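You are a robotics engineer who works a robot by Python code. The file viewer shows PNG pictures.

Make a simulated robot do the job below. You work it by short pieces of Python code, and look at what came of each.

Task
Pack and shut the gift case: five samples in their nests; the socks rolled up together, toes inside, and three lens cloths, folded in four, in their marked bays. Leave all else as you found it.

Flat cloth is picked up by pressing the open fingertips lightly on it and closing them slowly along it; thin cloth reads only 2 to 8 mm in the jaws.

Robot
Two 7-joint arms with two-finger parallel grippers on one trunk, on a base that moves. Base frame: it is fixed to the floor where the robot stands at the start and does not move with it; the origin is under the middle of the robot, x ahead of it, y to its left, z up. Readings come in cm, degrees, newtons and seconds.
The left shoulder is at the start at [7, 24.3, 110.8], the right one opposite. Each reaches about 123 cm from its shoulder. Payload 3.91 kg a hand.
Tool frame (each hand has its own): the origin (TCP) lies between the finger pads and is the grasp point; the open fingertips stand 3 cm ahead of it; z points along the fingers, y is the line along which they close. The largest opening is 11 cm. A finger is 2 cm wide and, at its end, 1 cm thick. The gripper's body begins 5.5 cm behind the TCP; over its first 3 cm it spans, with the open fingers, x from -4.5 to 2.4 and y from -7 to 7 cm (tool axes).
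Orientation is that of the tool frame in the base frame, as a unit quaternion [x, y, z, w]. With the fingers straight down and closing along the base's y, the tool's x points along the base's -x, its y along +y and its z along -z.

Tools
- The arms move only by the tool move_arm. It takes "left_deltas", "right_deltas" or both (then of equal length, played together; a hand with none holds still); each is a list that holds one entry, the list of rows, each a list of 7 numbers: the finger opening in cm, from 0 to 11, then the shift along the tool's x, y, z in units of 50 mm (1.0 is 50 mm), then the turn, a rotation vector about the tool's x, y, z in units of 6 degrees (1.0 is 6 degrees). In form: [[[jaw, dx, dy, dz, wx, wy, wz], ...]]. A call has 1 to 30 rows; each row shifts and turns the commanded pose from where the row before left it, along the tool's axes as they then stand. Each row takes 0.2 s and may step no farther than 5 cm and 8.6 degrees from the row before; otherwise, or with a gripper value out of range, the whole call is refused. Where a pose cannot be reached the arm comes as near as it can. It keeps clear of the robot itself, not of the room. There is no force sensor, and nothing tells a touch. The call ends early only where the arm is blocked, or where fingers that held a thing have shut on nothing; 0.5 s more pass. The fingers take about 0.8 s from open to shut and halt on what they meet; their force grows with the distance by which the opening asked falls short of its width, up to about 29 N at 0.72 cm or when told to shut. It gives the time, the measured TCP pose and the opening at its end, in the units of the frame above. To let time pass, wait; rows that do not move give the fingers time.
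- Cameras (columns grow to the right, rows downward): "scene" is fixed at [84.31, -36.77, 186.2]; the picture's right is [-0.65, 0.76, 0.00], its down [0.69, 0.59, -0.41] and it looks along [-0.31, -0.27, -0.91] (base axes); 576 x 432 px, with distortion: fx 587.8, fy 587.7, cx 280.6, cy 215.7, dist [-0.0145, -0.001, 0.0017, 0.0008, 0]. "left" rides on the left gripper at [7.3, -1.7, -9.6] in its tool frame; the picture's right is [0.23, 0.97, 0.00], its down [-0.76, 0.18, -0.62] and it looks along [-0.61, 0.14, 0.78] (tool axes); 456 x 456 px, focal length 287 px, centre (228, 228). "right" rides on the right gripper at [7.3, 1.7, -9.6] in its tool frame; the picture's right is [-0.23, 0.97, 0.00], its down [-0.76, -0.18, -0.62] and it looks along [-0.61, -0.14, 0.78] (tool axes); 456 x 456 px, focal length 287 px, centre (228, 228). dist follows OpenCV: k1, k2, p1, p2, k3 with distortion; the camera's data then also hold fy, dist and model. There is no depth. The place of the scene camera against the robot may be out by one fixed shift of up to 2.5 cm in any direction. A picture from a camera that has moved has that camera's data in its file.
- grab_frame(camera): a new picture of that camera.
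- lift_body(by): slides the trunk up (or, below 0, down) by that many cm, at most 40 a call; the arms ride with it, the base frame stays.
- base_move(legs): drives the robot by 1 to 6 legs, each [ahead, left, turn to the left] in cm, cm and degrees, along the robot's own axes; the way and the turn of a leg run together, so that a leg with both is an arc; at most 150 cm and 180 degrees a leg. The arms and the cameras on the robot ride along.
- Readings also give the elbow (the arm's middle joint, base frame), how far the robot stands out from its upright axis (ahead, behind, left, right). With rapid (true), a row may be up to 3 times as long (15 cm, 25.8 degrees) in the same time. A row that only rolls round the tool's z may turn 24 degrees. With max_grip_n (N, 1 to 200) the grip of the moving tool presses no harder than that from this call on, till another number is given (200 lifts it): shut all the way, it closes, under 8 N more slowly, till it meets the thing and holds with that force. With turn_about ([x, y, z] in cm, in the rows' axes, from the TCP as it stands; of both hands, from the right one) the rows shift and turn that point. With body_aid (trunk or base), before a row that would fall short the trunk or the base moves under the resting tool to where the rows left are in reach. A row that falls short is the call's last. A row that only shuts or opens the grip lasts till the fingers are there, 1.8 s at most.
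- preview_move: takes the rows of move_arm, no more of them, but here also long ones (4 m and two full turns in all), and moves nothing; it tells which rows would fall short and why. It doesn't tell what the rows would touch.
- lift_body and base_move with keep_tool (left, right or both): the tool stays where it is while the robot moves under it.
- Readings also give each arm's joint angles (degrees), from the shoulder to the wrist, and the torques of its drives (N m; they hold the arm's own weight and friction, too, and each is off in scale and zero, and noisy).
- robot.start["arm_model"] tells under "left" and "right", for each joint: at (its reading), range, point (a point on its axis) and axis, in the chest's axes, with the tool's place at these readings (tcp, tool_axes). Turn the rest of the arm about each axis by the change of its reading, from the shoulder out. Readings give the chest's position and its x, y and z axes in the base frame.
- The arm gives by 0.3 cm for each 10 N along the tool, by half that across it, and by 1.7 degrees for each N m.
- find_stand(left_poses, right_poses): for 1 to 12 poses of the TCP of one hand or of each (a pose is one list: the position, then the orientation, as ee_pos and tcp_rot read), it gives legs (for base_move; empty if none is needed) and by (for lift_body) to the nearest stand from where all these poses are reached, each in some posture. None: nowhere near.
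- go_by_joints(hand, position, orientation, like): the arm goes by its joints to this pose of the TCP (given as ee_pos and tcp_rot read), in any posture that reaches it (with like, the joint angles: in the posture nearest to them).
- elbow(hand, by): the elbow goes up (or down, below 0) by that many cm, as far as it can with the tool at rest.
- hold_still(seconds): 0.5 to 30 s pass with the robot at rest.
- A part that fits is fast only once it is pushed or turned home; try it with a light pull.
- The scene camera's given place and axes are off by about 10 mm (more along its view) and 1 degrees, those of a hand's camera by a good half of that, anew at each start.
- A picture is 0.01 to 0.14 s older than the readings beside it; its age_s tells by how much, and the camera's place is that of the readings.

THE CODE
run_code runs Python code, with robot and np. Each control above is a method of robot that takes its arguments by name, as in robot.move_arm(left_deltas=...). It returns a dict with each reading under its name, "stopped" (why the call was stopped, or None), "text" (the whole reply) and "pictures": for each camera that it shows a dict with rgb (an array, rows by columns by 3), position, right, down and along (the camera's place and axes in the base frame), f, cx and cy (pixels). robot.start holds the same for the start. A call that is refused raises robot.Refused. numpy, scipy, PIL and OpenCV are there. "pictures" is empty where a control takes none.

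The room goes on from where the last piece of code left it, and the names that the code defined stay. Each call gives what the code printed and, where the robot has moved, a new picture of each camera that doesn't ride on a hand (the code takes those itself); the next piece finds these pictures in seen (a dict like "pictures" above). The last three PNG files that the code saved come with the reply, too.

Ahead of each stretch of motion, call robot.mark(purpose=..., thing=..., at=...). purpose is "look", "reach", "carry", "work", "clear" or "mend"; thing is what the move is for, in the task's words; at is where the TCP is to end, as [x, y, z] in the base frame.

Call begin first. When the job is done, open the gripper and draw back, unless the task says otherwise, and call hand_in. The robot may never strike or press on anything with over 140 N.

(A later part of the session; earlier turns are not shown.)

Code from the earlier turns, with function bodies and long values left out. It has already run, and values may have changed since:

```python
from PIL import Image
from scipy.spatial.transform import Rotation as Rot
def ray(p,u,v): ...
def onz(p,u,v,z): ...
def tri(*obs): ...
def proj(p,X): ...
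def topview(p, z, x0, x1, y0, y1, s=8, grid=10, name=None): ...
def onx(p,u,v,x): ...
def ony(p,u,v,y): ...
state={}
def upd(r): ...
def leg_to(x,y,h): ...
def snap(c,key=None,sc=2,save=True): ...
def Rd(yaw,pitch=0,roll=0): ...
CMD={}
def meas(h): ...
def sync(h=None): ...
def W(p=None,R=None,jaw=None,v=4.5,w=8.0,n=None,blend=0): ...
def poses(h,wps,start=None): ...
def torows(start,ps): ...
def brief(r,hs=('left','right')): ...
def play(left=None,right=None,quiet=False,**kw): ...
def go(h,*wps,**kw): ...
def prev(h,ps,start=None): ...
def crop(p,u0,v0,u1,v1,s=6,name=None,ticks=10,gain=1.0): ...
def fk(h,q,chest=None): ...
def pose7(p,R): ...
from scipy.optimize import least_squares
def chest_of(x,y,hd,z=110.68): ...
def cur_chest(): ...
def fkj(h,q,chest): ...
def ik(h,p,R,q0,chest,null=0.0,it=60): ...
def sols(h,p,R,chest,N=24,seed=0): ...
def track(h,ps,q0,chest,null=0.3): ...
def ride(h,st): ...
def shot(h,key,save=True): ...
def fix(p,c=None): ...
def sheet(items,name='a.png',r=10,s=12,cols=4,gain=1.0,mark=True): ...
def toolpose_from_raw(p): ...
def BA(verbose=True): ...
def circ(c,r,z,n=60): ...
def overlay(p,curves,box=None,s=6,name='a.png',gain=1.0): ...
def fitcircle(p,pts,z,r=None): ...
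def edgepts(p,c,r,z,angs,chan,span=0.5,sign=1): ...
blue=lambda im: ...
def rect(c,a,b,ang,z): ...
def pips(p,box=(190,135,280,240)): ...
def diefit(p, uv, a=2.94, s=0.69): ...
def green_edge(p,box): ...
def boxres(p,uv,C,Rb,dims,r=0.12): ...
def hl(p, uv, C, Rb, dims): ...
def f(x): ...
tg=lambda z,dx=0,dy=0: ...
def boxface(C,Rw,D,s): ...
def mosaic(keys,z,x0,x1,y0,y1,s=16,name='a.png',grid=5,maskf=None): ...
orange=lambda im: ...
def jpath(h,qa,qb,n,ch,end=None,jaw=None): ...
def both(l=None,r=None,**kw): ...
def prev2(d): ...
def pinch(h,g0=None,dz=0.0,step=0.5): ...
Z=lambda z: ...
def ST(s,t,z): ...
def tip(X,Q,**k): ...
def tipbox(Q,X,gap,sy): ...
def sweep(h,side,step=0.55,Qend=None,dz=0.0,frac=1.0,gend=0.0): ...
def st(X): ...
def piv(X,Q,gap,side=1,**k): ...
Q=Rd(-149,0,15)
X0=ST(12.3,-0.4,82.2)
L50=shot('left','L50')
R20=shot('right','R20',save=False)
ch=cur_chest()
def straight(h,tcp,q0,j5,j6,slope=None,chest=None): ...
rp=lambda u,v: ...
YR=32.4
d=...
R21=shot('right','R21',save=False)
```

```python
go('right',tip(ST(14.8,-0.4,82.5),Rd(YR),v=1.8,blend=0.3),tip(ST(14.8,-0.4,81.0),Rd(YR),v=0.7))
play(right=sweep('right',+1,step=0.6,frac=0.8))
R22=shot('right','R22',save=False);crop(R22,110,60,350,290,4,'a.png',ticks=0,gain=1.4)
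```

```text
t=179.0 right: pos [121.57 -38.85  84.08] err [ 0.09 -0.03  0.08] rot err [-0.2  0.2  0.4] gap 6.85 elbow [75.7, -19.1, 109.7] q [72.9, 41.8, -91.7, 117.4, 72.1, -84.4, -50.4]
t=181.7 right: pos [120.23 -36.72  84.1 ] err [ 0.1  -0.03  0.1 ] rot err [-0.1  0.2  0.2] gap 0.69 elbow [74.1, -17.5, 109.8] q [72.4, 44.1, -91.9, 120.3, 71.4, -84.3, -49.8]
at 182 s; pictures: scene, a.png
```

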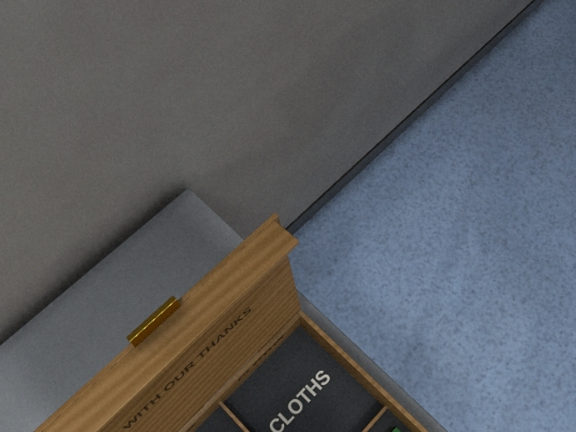

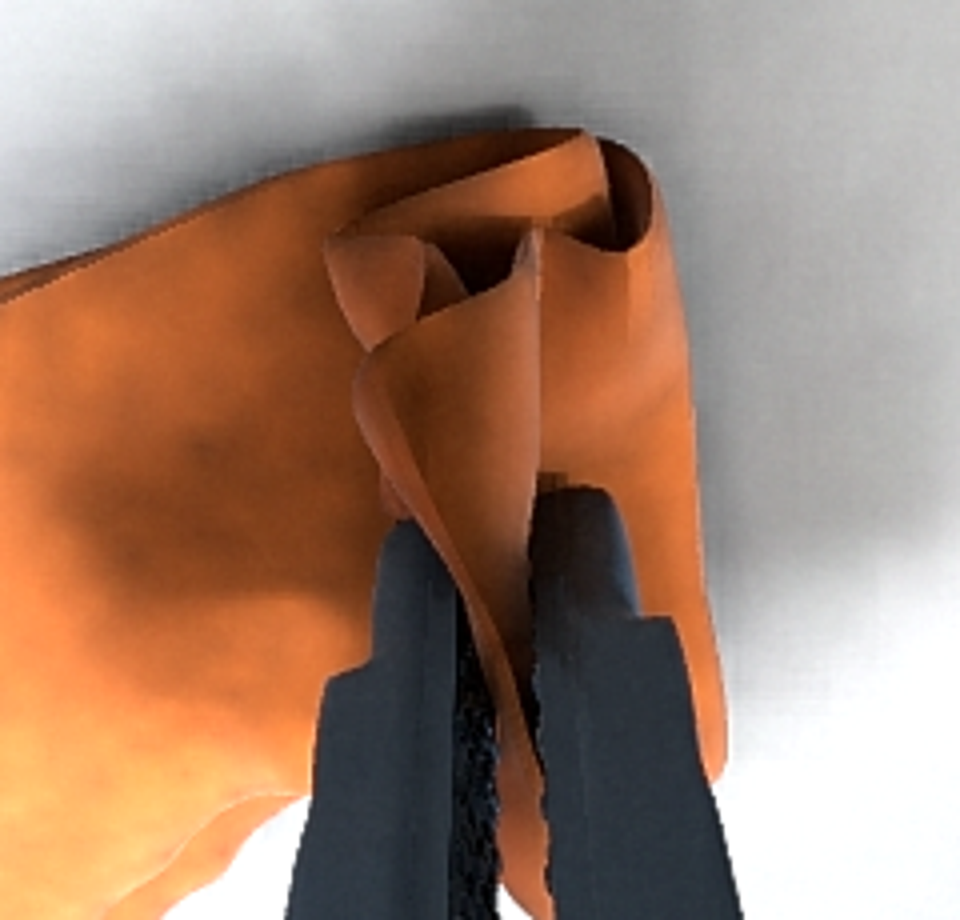

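```python
robot.mark(purpose='carry',thing='toes of both socks up to the left hand',at=[122,-38,116])
go('right',tip([121.3,-38.3,89],Rd(28),v=1.6))
R23=shot('right','R23',save=False);crop(R23,90,20,370,300,3,'a.png',ticks=0,gain=1.4)
L51=shot('left','L51')
```

```text
t=183.3 right: pos [121.39 -38.29  92.06] err [0.09 0.01 0.06] rot err [-0.1  0.2 -0. ] gap 0.69 elbow [74.8, -19.2, 113.3] q [77.2, 43.0, -88.1, 120.9, 77.9, -89.0, -45.1]
at 184 s; pictures: scene, a.png, left.png
```

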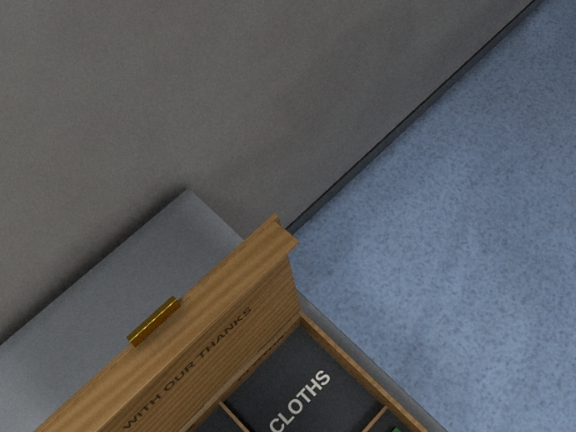

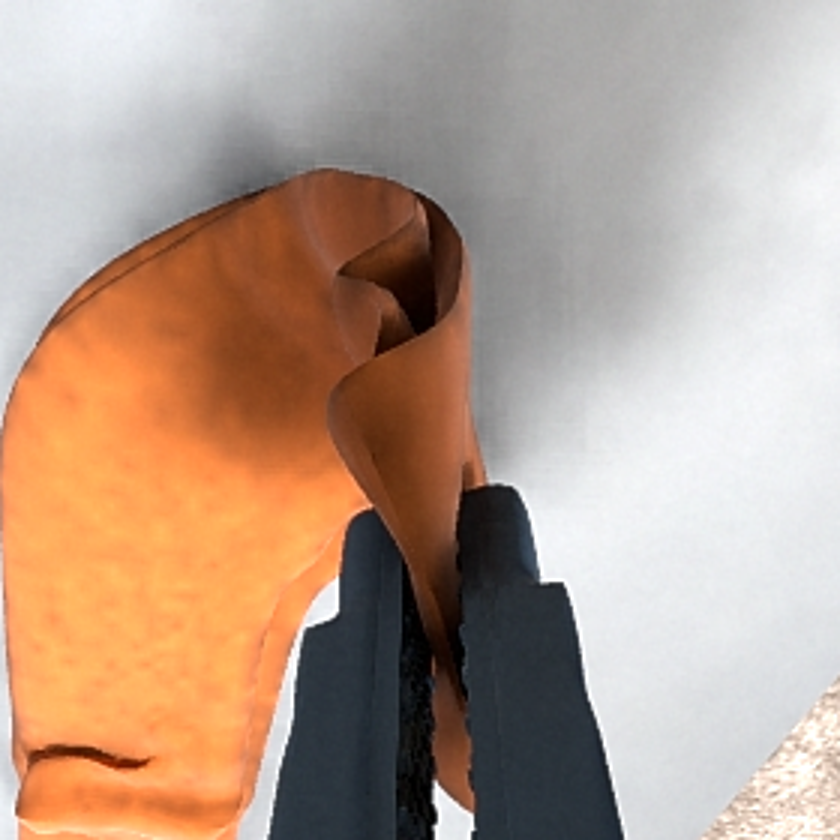

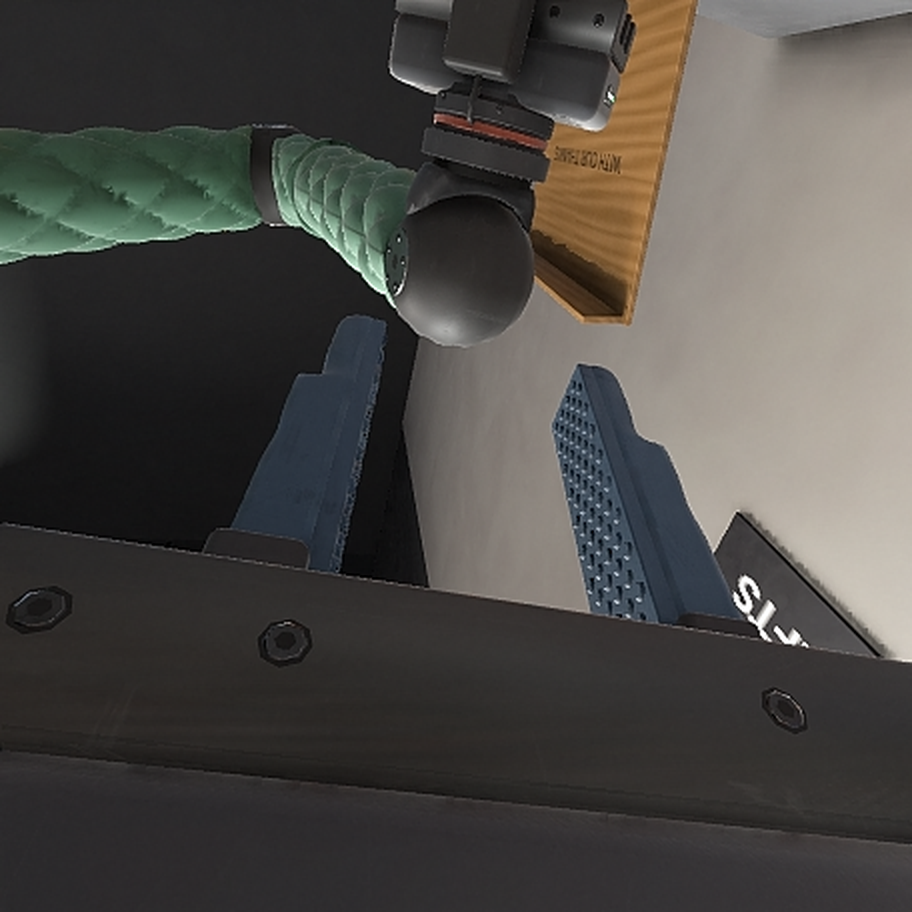

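```python
ps=poses('right',[tip([123,-39.5,100],Rd(18),v=2.2,blend=3),tip([122,-38,113],Rd(3.7),v=2.2)])
print(prev('right',ps));play(right=ps)
R24=shot('right','R24');L52=shot('left','L52',save=False);Image.fromarray(L52['rgb']).rotate(180).resize((912,912),Image.LANCZOS).save('a.png')
```

```text
every row is in reach
t=190.2 right: pos [122.2  -38.01 116.04] err [ 0.2  -0.01  0.04] rot err [-0.2 -0.  -0.1] gap 0.69 elbow [75.8, -21.2, 125.0] q [92.7, 41.2, -77.0, 120.6, 99.2, -101.6, -18.3]
at 191 s; pictures: scene, right.png, a.png
```

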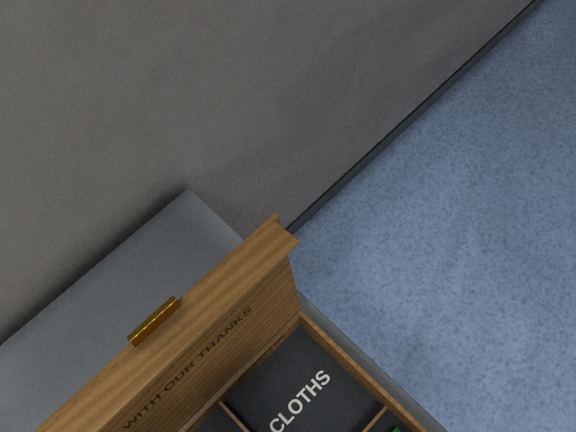

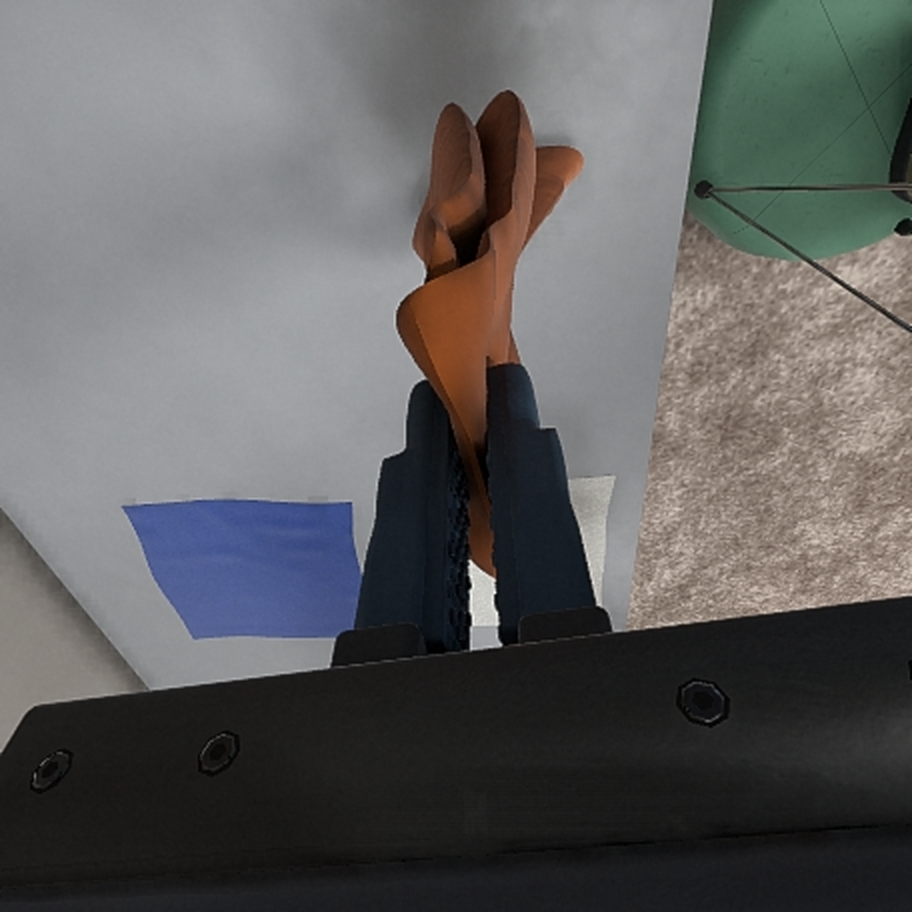

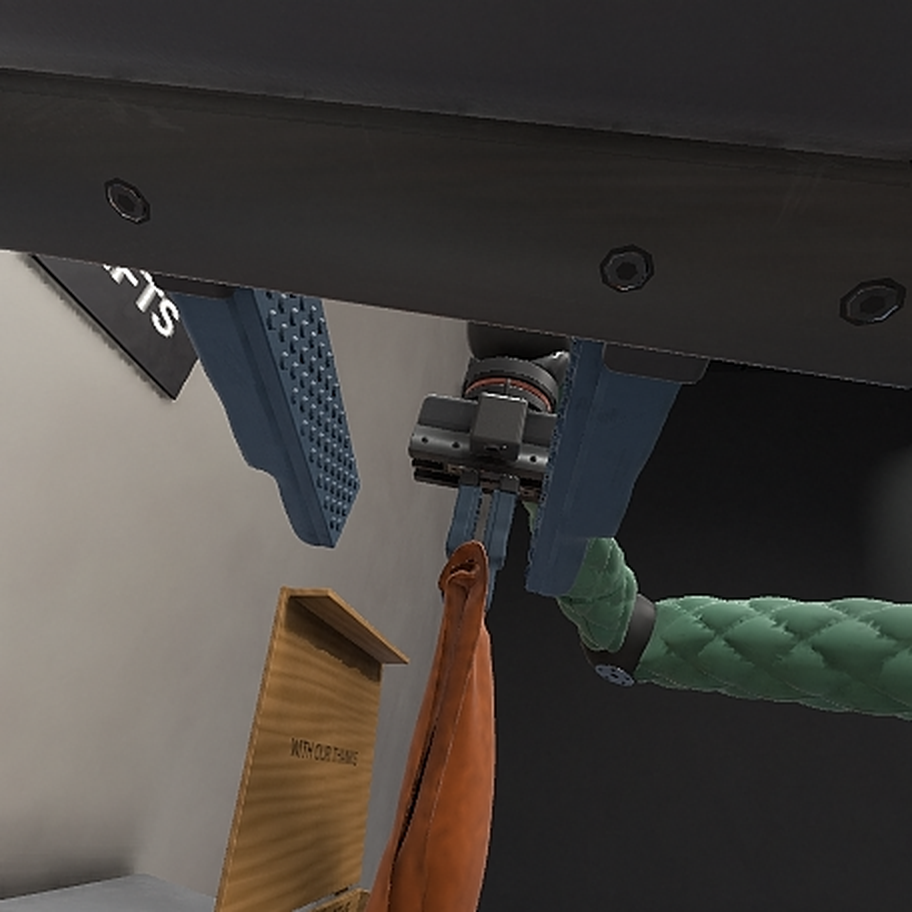

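```python
robot.mark(purpose='reach',thing='toes of both socks, with level fingers',at=[123.3,-38,111.6])
HM=-176.3;QM=Rd(HM,90);am=QM.apply([0,0,1]);C0=np.array([122.1,-38.15,111.6])
ps=poses('left',[W(C0-am*16,QM,jaw=6.5,v=3,blend=2),W(C0-am*10,v=2.5)])
ps2=ps+poses('left',[W(C0-am*1.1,v=2)],start=ps[-1]);print(prev('left',ps2))
play(left=ps)
L53=shot('left','L53',save=False);Image.fromarray(L53['rgb']).rotate(180).resize((912,912),Image.LANCZOS).save('a.png')
R25=shot('right','R25')
```

```text
every row is in reach
t=192.9 left: pos [132.26 -37.53 111.64] err [ 0.18 -0.03  0.04] rot err [0.2 0.1 0.1] gap 6.39 elbow [199.0, -23.8, 122.4] q [91.2, 53.7, -104.6, 128.8, -125.6, -12.3, -153.7]
at 193 s; pictures: scene, a.png, right.png
```

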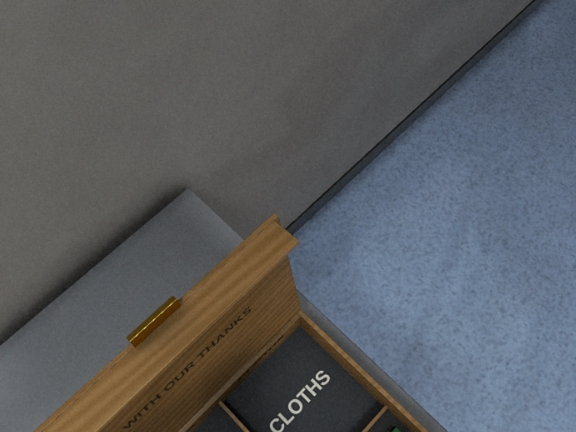

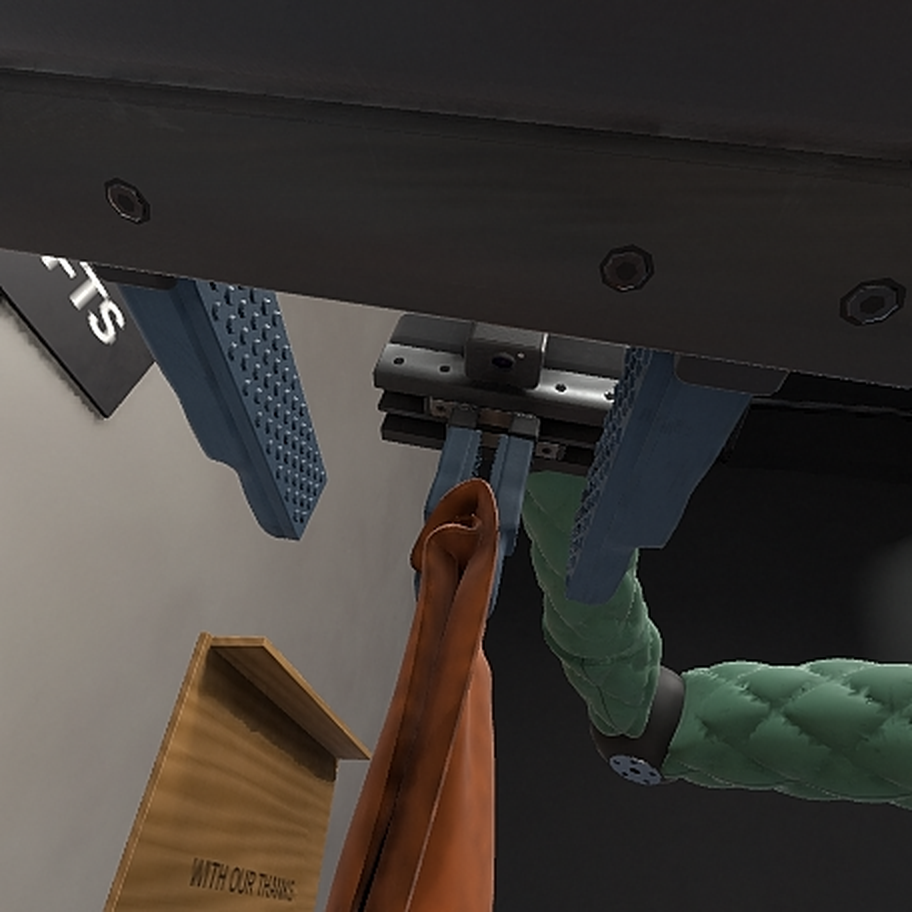

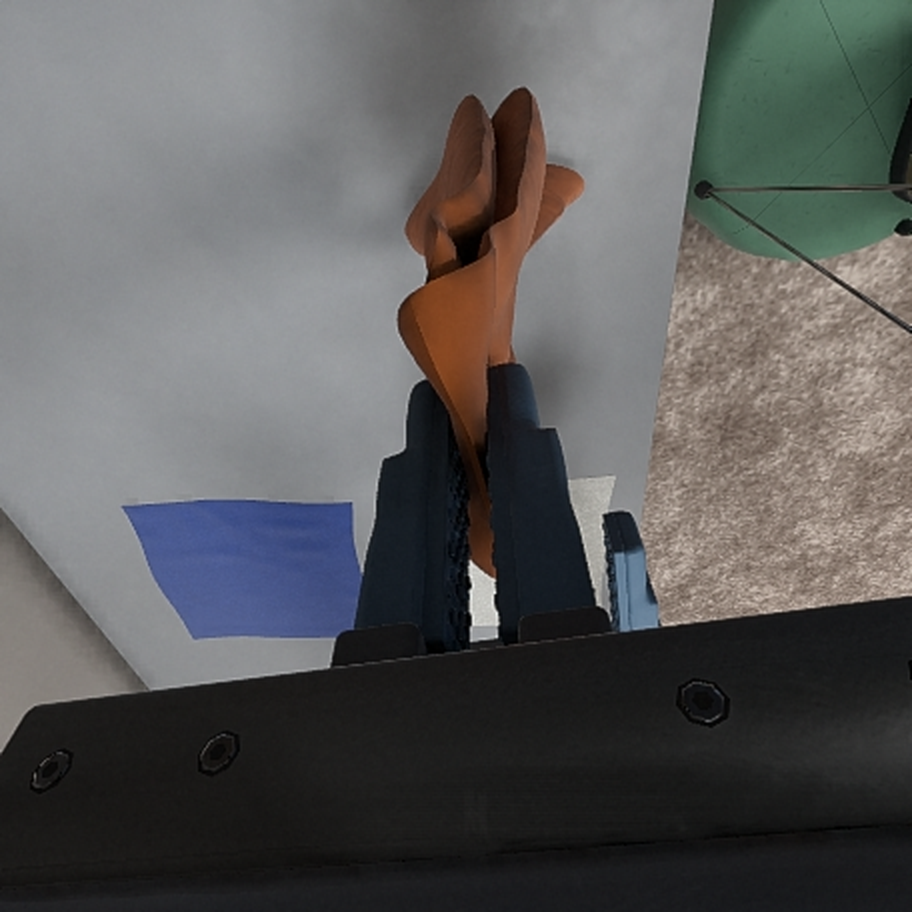

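```python
ps=poses('left',[W(C0-am*1.0,v=1.8),W(C0-am*1.1,jaw=1.6,n=4),W(jaw=0,n=1)])
play(left=ps)
L54=shot('left','L54',save=False);Image.fromarray(L54['rgb']).rotate(180).resize((912,912),Image.LANCZOS).save('a.png')
R26=shot('right','R26')
```

```text
t=201.8 left: pos [123.41 -38.   111.64] err [0.21 0.08 0.04] rot err [ 0.2 -0.1  0.1] gap 0.64 elbow [192.0, -28.8, 113.6] q [77.2, 44.1, -88.5, 125.2, -129.6, -1.0, -152.7]
at 202 s; pictures: scene, a.png, right.png
```

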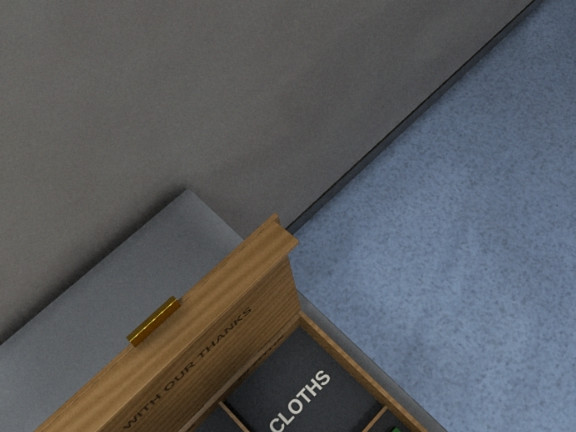

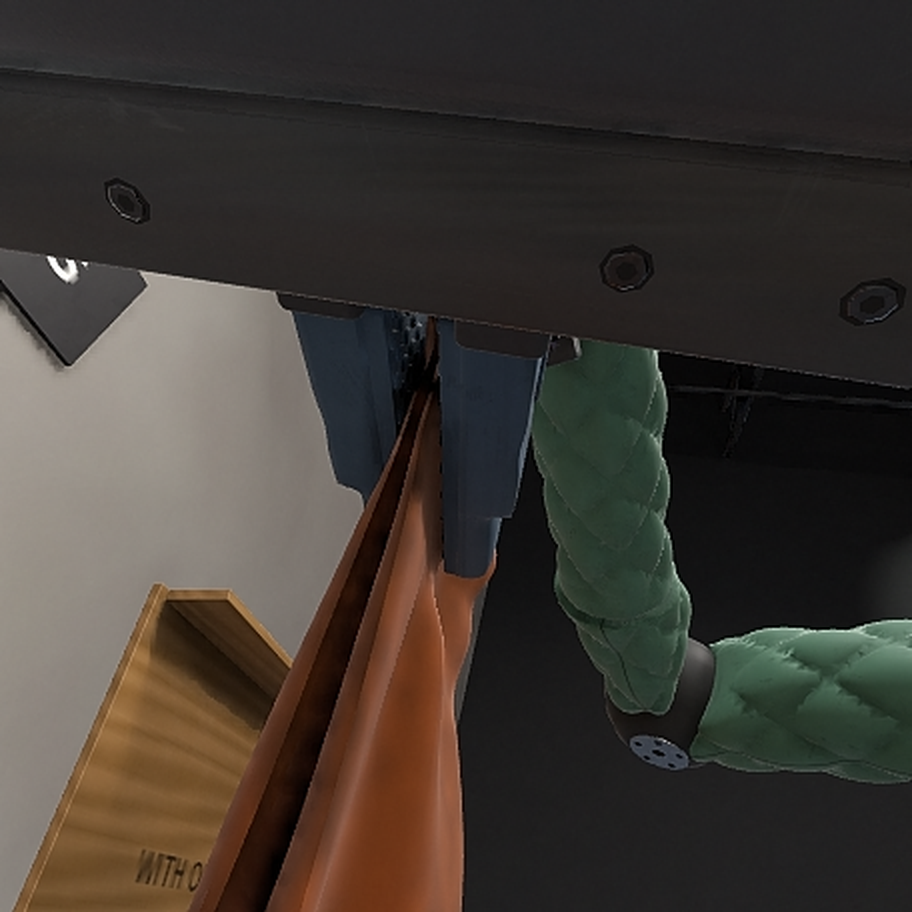

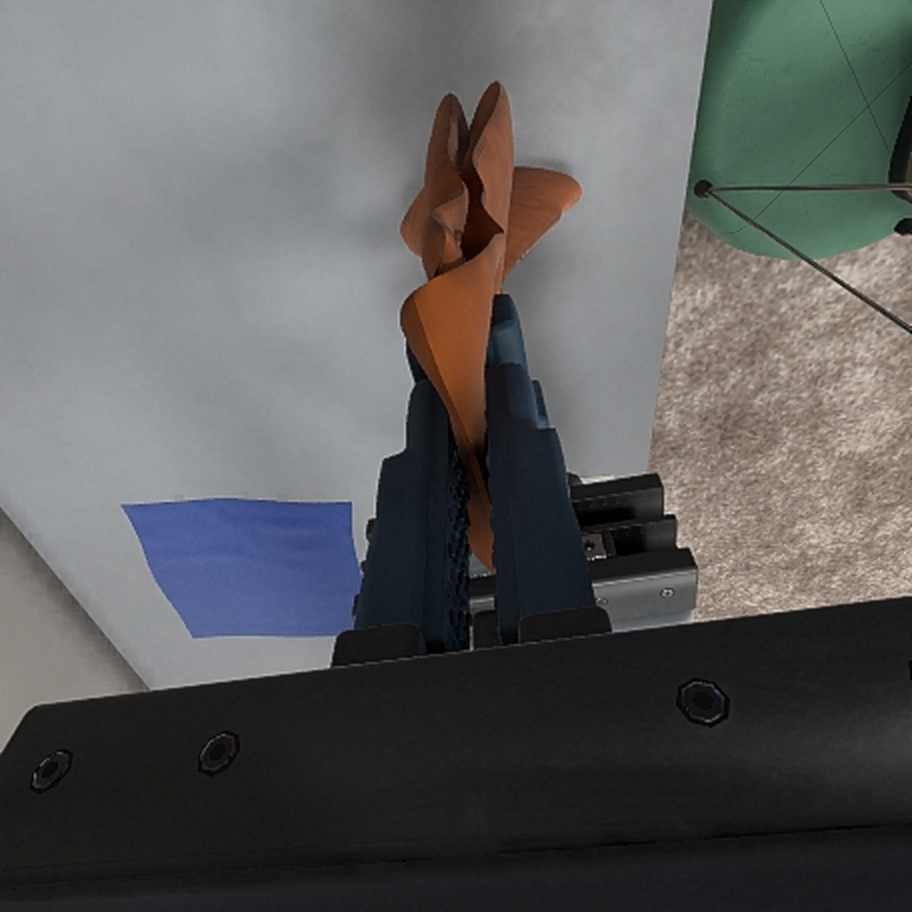

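```python
robot.mark(purpose='clear',thing='toes of both socks',at=[106,-34,114])
p0=CMD['right'][0]
ps=poses('right',[W(jaw=3.5,n=1),W(p0+[-1,0,5],v=2,blend=2),W([112,-36,120],Rd(-3,20),jaw=8,v=3.5,blend=3),W([106,-34,114.5],Rd(-8,45),jaw=11,v=3.5)])
print(prev('right',ps));play(right=ps)
R27=shot('right','R27')
for n in(14,20,25): print(n*24,robot.preview_move(left_deltas=[[[0,0,0,0,0,0,-4]]*n])['text'])
```

```text
every row is in reach
t=205.5 right: pos [106.16 -33.91 114.56] err [0.16 0.09 0.06] rot err [0.2 0.3 0.1] gap 10.99 elbow [59.9, 5.3, 119.9] q [78.1, 74.2, -68.7, 126.4, 119.6, -63.3, -39.3]
336 every row is in reach
480 left hand would fall short: row 16 (row 16: joint 7 at its end (1 is at the shoulder); short by 0.0 cm and 26.0 degrees; another posture of the arm reaches the last pose; with body_aid the robot looks for a place from which the rows are in reach)
600 left hand would fall short: row 16, 23, 24 (row 16: joint 7 at its end (1 is at the shoulder); short by 0.0 cm and 26.0 degrees; another posture of the arm reaches the last pose; with body_aid the robot looks for a place from which the rows are in reach)
at 206 s; pictures: scene, right.png
```

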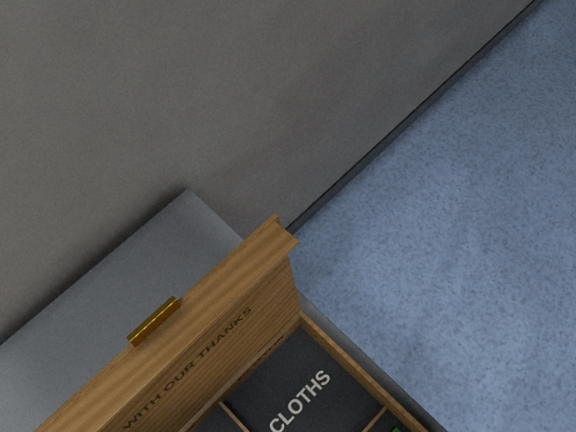

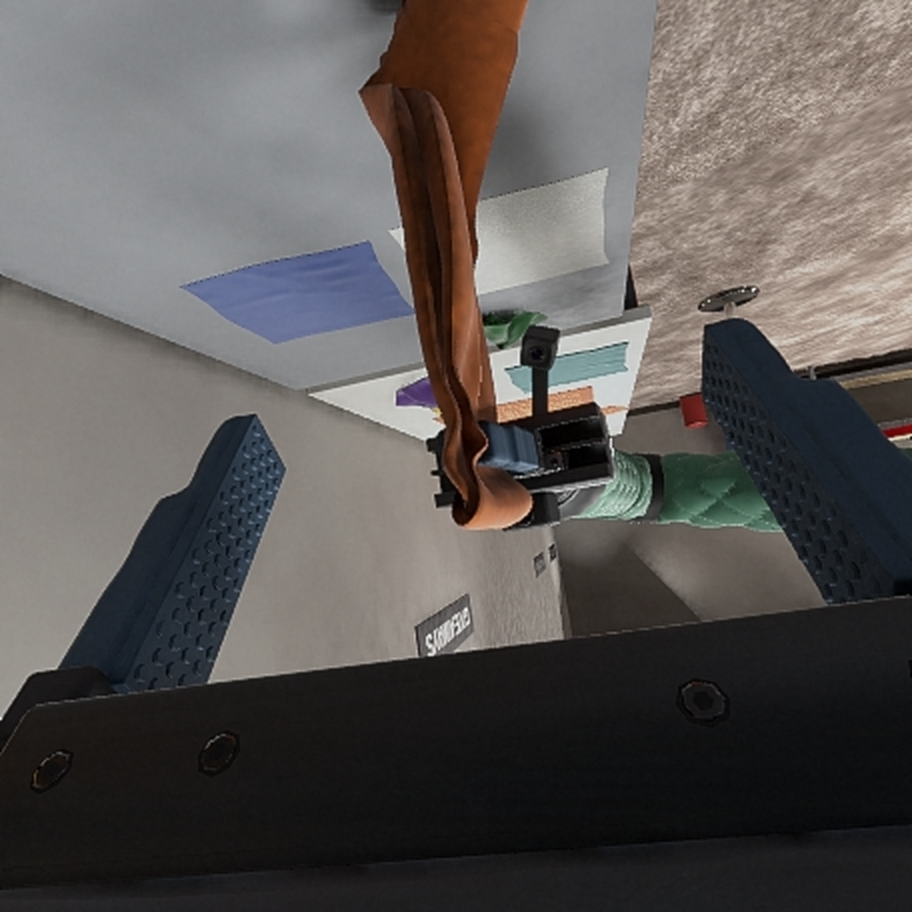

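```python
ch=cur_chest();qn=np.array(state['left_joint angles'])
tn,Rn,_,_=fkj('left',qn,ch);dP=CMD['left'][0]-tn;dRt=Rot.from_matrix(Rn).inv()*CMD['left'][1]
def spinpose(tcp,j5,j6,j7,slope=1.0,q0=None):
    x,e=straight('left',np.array(tcp)-dP,qn if q0 is None else q0,j5,j6,slope)
    t,Rt,J,pts=fkj('left',[*x,j5,j6,j7],ch);return (t+dP,Rot.from_matrix(Rt),0.0)
T0=CMD['left'][0].copy()
ph1=[];n1=30
for k in range(1,n1+1):
    f=k/n1;ph1.append(spinpose(T0,qn[4]+(110-qn[4])*f,-1-9*min(1,k/4),qn[6]))
rows=np.array(torows(CMD['left'],ph1));print(np.linalg.norm(rows[:,4:],axis=1).max()*6)
print(np.round([np.degrees(np.arcsin(p[1].apply([0,0,1])[2])) for p in ph1]))
r1=torows(CMD['left'],ph1[1::2])
for n in (0,10,13): print(robot.preview_move(left_deltas=[r1+[[0,0,0,0,0,0,-4]]*n])['text'])
```

```text
9.171329485967279
[  2.   4.   7.   9.   9.   8.   8.   7.   6.   5.   4.   3.   1.   0.  -1.  -3.  -4.  -5.  -6.  -7.  -8.  -9. -10. -10. -11. -11. -11. -11. -10. -10.]
every row is in reach
every row is in reach
left hand would fall short: row 28 (row 28: joint 7 at its end (1 is at the shoulder); short by 0.0 cm and 24.0 degrees; another posture of the arm reaches the last pose; with body_aid the robot looks for a place from which the rows are in reach)
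at 206 s; pictures: scene
```

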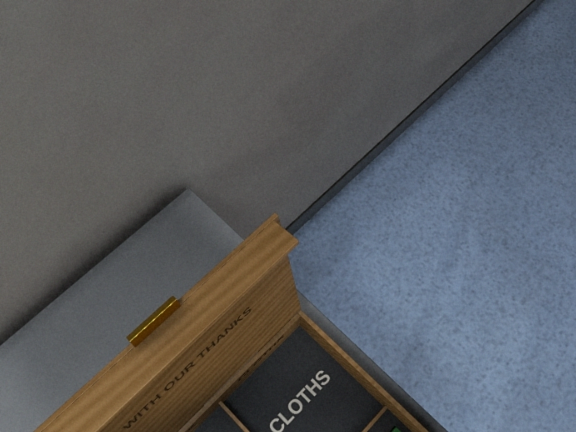

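```python
robot.mark(purpose='work',thing='roll up the socks on the fingers, toes inside',at=[123.3,-38,111.6])
ph1=[];n1=30;j5e=110
for k in range(1,n1+1):
    f=k/n1;f2=(k-0.25*min(k,4))/(n1-1);ph1.append(spinpose(T0,qn[4]+(j5e-qn[4])*f2,-1-9*min(1,k/4),qn[6]))
rows=np.array(torows(CMD['left'],ph1));print(np.linalg.norm(rows[:,4:],axis=1).max()*6)
def rview(key,name,box=(130,100,330,300),s=4):
    p=shot('right',key,save=False);crop(p,*box,s,None,ticks=0,gain=1.4).rotate(180).save(name);return p
play(left=ph1[:18])
rview('R28','a.png',(130,40,350,300),4);L55=shot('left','L55')
```

```text
8.457592862482215
t=210.7 left: pos [123.44 -38.02 111.69] err [0.24 0.06 0.1 ] rot err [-0.1  0.1  0. ] gap 0.6 elbow [180.6, -18.8, 85.0] q [36.6, 27.4, -40.4, 127.9, -112.6, 42.0, -50.8]
at 211 s; pictures: scene, a.png, left.png
```

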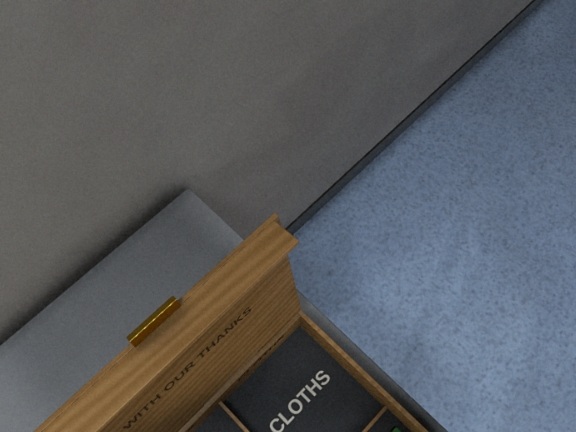

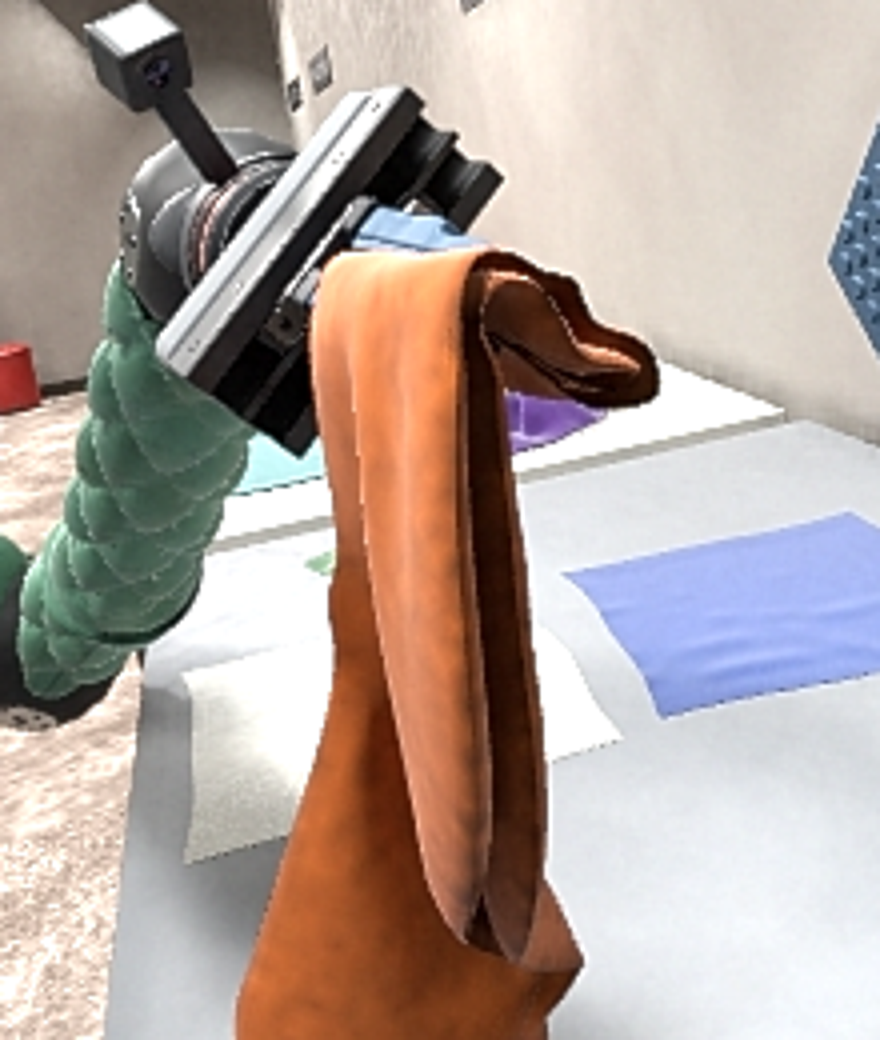

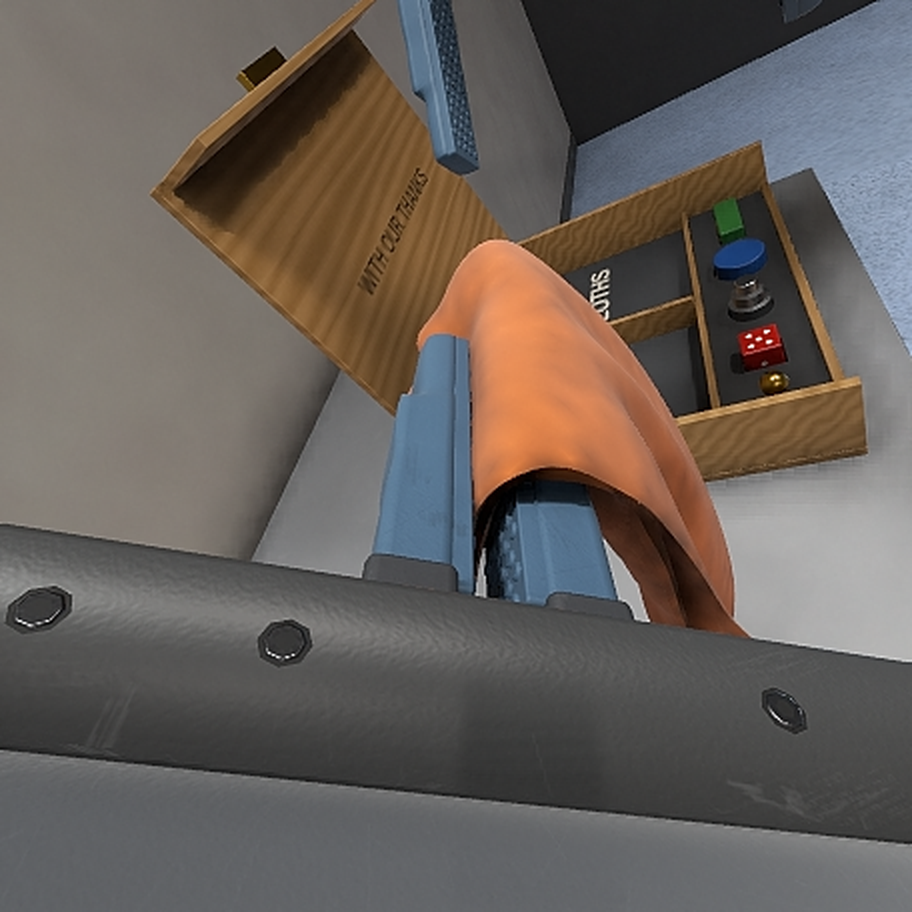

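```python
qn=np.array(state['left_joint angles']);ch=cur_chest()
tn,Rn,_,_=fkj('left',qn,ch);dP=meas('left')[0]-tn;print(dP,np.degrees((Rot.from_matrix(Rn).inv()*meas('left')[1]).as_rotvec()))
def simj(qa,qb,n=8):
    roll=0;Rp=None
    for s_ in np.linspace(0,1,n*4+1):
        t,Rt,J,pts=fkj('left',qa+(qb-qa)*s_,ch)
        if Rp is not None: roll+=np.degrees(Rot.from_matrix(Rp.T@Rt).as_rotvec()[2])
        Rp=Rt
        if round(s_*n*4)%4==0: print((t+dP).round(1),'elbow',pts[3].round(0),'up',round(np.degrees(np.arcsin(Rt[2,2]))),'head',round(np.degrees(np.arctan2(Rt[1,2],Rt[0,2]))%360),'roll',round(roll))
x,e=straight('left',T0-dP,[76,42,-87,124],90,-8,1.0);qb=np.r_[x,90,-8,-110];print(qb.round(1));simj(qn,qb)
x,e=straight('left',T0-dP,[76,42,-87,124],-60,2,1.0);qa=np.r_[x,-60,2,-51];print(qa.round(1));simj(qn,qa)
```

```text
[-0.41524793 -0.63311237 -0.55683822] [-0.21764908 -0.37304291 -0.39998214]
[  81.6   43.9  -89.7  125.1   90.    -8.  -110. ]
[123.4 -38.  111.7] elbow [181. -19.  85.] up -4 head 190 roll 0
[121.5 -32.5 114.4] elbow [182. -22.  88.] up 2 head 174 roll -9
[121.1 -29.2 117.4] elbow [183. -25.  92.] up 9 head 164 roll -22
[121.1 -28.4 119.9] elbow [185. -27.  96.] up 16 head 161 roll -36
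[120.9 -29.7 121.2] elbow [186. -28. 100.] up 20 head 165 roll -52
[120.5 -32.3 120.8] elbow [187. -29. 104.] up 19 head 172 roll -68
[120.5 -35.1 118.6] elbow [189. -30. 109.] up 12 head 179 roll -84
[121.3 -37.2 115.2] elbow [190. -30. 113.] up 2 head 183 roll -100
[123.2 -38.1 111.6] elbow [192. -30. 117.] up -9 head 183 roll -116
[ 78.7  44.1 -89.1 124.9 -60.    2.  -51. ]
[123.4 -38.  111.7] elbow [181. -19.  85.] up -4 head 190 roll 0
[121.5 -35.9 112.6] elbow [182. -22.  88.] up -3 head 184 roll -2
[120.3 -34.3 113.1] elbow [183. -24.  92.] up -2 head 180 roll -4
[119.6 -33.3 113.3] elbow [185. -26.  96.] up -2 head 177 roll -8
[119.4 -32.9 113.2] elbow [186. -28.  99.] up -2 head 175 roll -12
[119.6 -33.2 112.9] elbow [188. -29. 103.] up -2 head 175 roll -17
[120.3 -34.2 112.5] elbow [189. -29. 107.] up -2 head 176 roll -22
[121.5 -35.8 112.1] elbow [191. -29. 111.] up -2 head 179 roll -27
[123.2 -38.1 111.6] elbow [192. -29. 115.] up -3 head 183 roll -32
at 211 s; pictures: none, as the robot has not moved
```

```python
def goq(h,q,d=None):
    t,Rt,_,_=fkj(h,q,cur_chest());t=t+(dP if d is None else d)
    r=upd(robot.go_by_joints(hand=h,position=t.tolist(),orientation=Rot.from_matrix(Rt).as_quat().tolist(),like=[float(v) for v in q]));j=CMD[h][2];CMD[h]=[t,Rot.from_matrix(Rt),j];brief(r,[h]);return r
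x,e=straight('left',T0-dP,[76,42,-87,124],-60,6,1.0);qa=np.r_[x,-60,6,-45]
goq('left',qa)
rview('R29','a.png',(130,40,350,300),4);L56=shot('left','L56')
```

```text
t=217.9 left: pos [123.22 -38.16 111.62] err [ 0.02 -0.08  0.03] rot err [-0.2 -0.1 -0.2] gap 0.6 elbow [191.8, -29.1, 115.1] q [79.2, 43.9, -88.3, 124.1, -60.6, 6.7, -45.0]
at 219 s; pictures: scene, a.png, left.png
```

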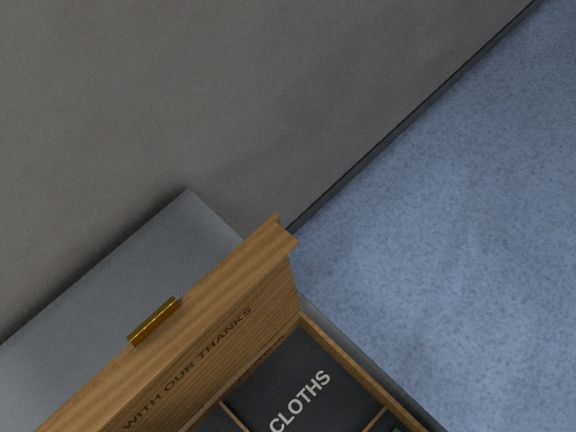

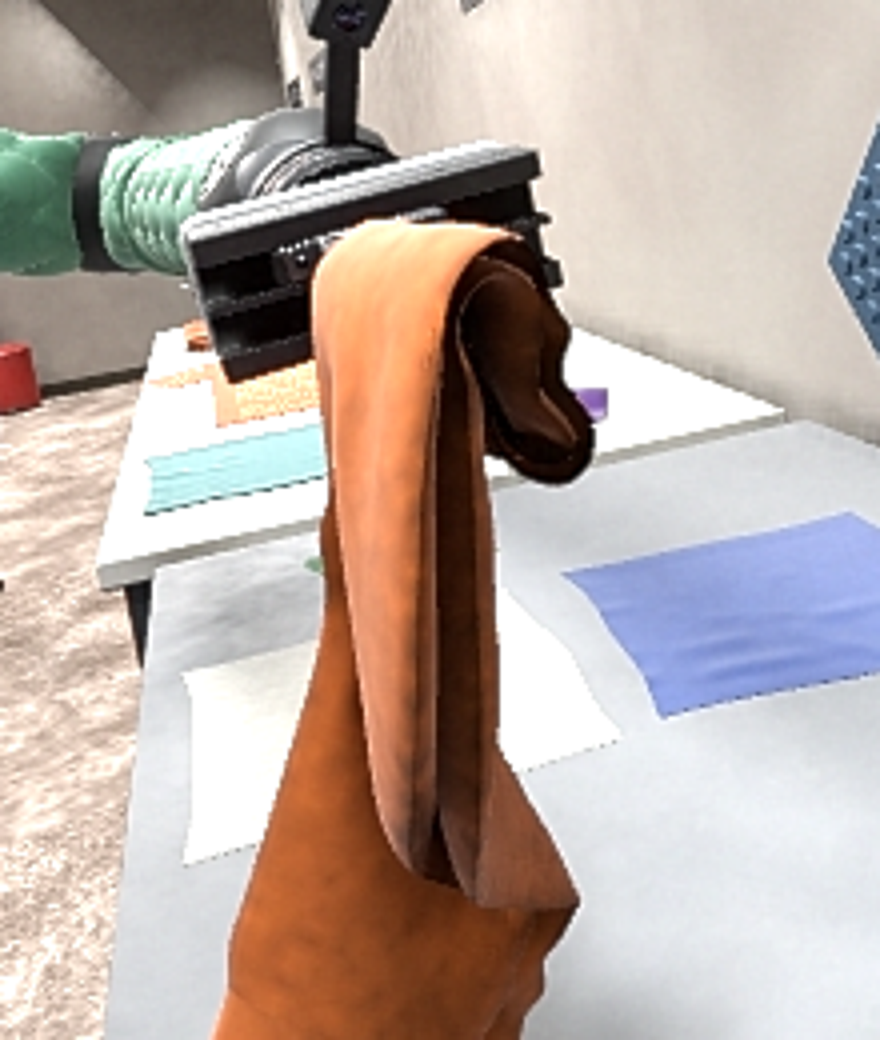

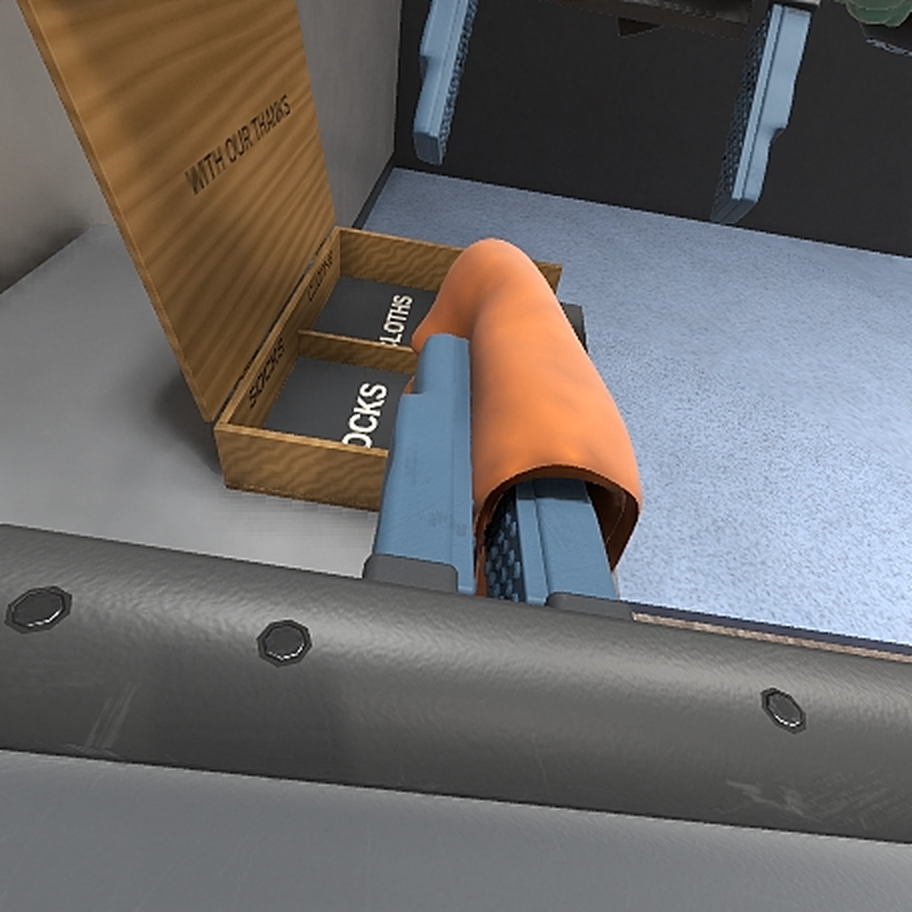

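```python
qn=np.array(state['left_joint angles'])
x,e=straight('left',T0-dP+[0,0,3],qn,55,7,-6.0);qb=np.r_[x,55,7,-45];print(qb.round(1));simj(qn,qb,4)
goq('left',qb)
rview('R30','a.png',(130,60,350,320),4);L57=shot('left','L57')
```

```text
[ 67.   42.7 -78.2 124.4  55.    7.  -45. ]
[123.2 -38.1 111.6] elbow [192. -29. 115.] up -6 head 181 roll 0
[122.9 -37.2 112.3] elbow [192. -29. 113.] up -1 head 179 roll -30
[122.8 -36.8 113.3] elbow [192. -29. 111.] up 4 head 178 roll -60
[122.9 -37.2 114.1] elbow [191. -28. 109.] up 9 head 180 roll -90
[123.2 -38.1 114.6] elbow [191. -28. 107.] up 13 head 184 roll -120
Traceback (most recent call last):
  File "code93", line 3, in <module>
    goq('left',qb)
    ~~~^^^^^^^^^^^
  File "code92", line 3, in goq
    r=upd(robot.go_by_joints(hand=h,position=t.tolist(),orientation=Rot.from_matrix(Rt).as_quat().tolist(),like=[float(v) for v in q]));j=CMD[h][2];CMD[h]=[t,Rot.from_matrix(Rt),j];brief(r,[h]);return r
          ~~~~~~~~~~~~~~~~~~^^^^^^^^^^^^^^^^^^^^^^^^^^^^^^^^^^^^^^^^^^^^^^^^^^^^^^^^^^^^^^^^^^^^^^^^^^^^^^^^^^^^^^^^^^^^^^^^^^^^^^^^^^
Refused: it found no way there; nothing moved
at 222 s; pictures: scene
```

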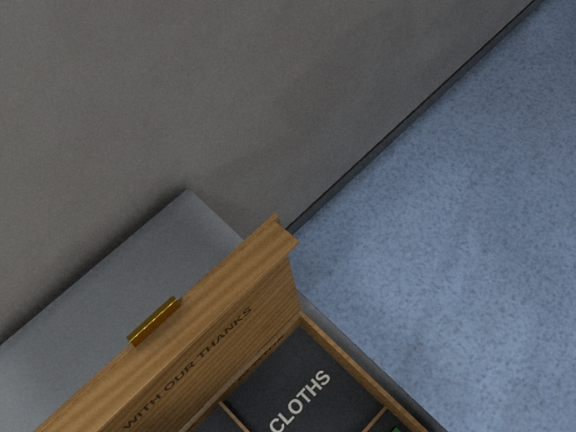

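```python
def rollposes(h,deg,n,up=None,dpos=(0,0,0),head=None):
    p,q,j=CMD[h];z=q.apply([0,0,1]);u0=np.degrees(np.arcsin(z[2]));h0=np.degrees(np.arctan2(z[1],z[0]));out=[]
    du=0 if up is None else up-u0;dh=0 if head is None else (head-h0+180)%360-180
    ax=np.cross(z,[0,0,1]);ax/=np.linalg.norm(ax)
    for k in range(1,n+1):
        f=k/n;g=min(1,f*1.6)
        out.append((p+np.array(dpos)*f,Rot.from_euler('z',dh*g,degrees=True)*Rot.from_rotvec(ax*np.radians(du*g))*q*Rot.from_euler('z',deg*f,degrees=True),j))
    return out
ps=rollposes('left',-112,14,up=11,dpos=(0,0,3));rows=np.array(torows(CMD['left'],ps));print(np.linalg.norm(rows[:,4:],axis=1).max()*6,prev('left',ps))
play(left=ps)
rview('R30','a.png',(130,60,350,320),4);L57=shot('left','L57')
```

```text
8.222126796666547 every row is in reach
t=228.6 left: pos [123.19 -38.03 114.58] err [-0.01  0.05 -0.01] rot err [ 0.1 -0.   0.1] gap 0.6 elbow [190.6, -26.7, 104.2] q [62.7, 41.7, -72.5, 123.5, -5.8, 7.3, 5.7]
at 229 s; pictures: scene, a.png, left.png
```

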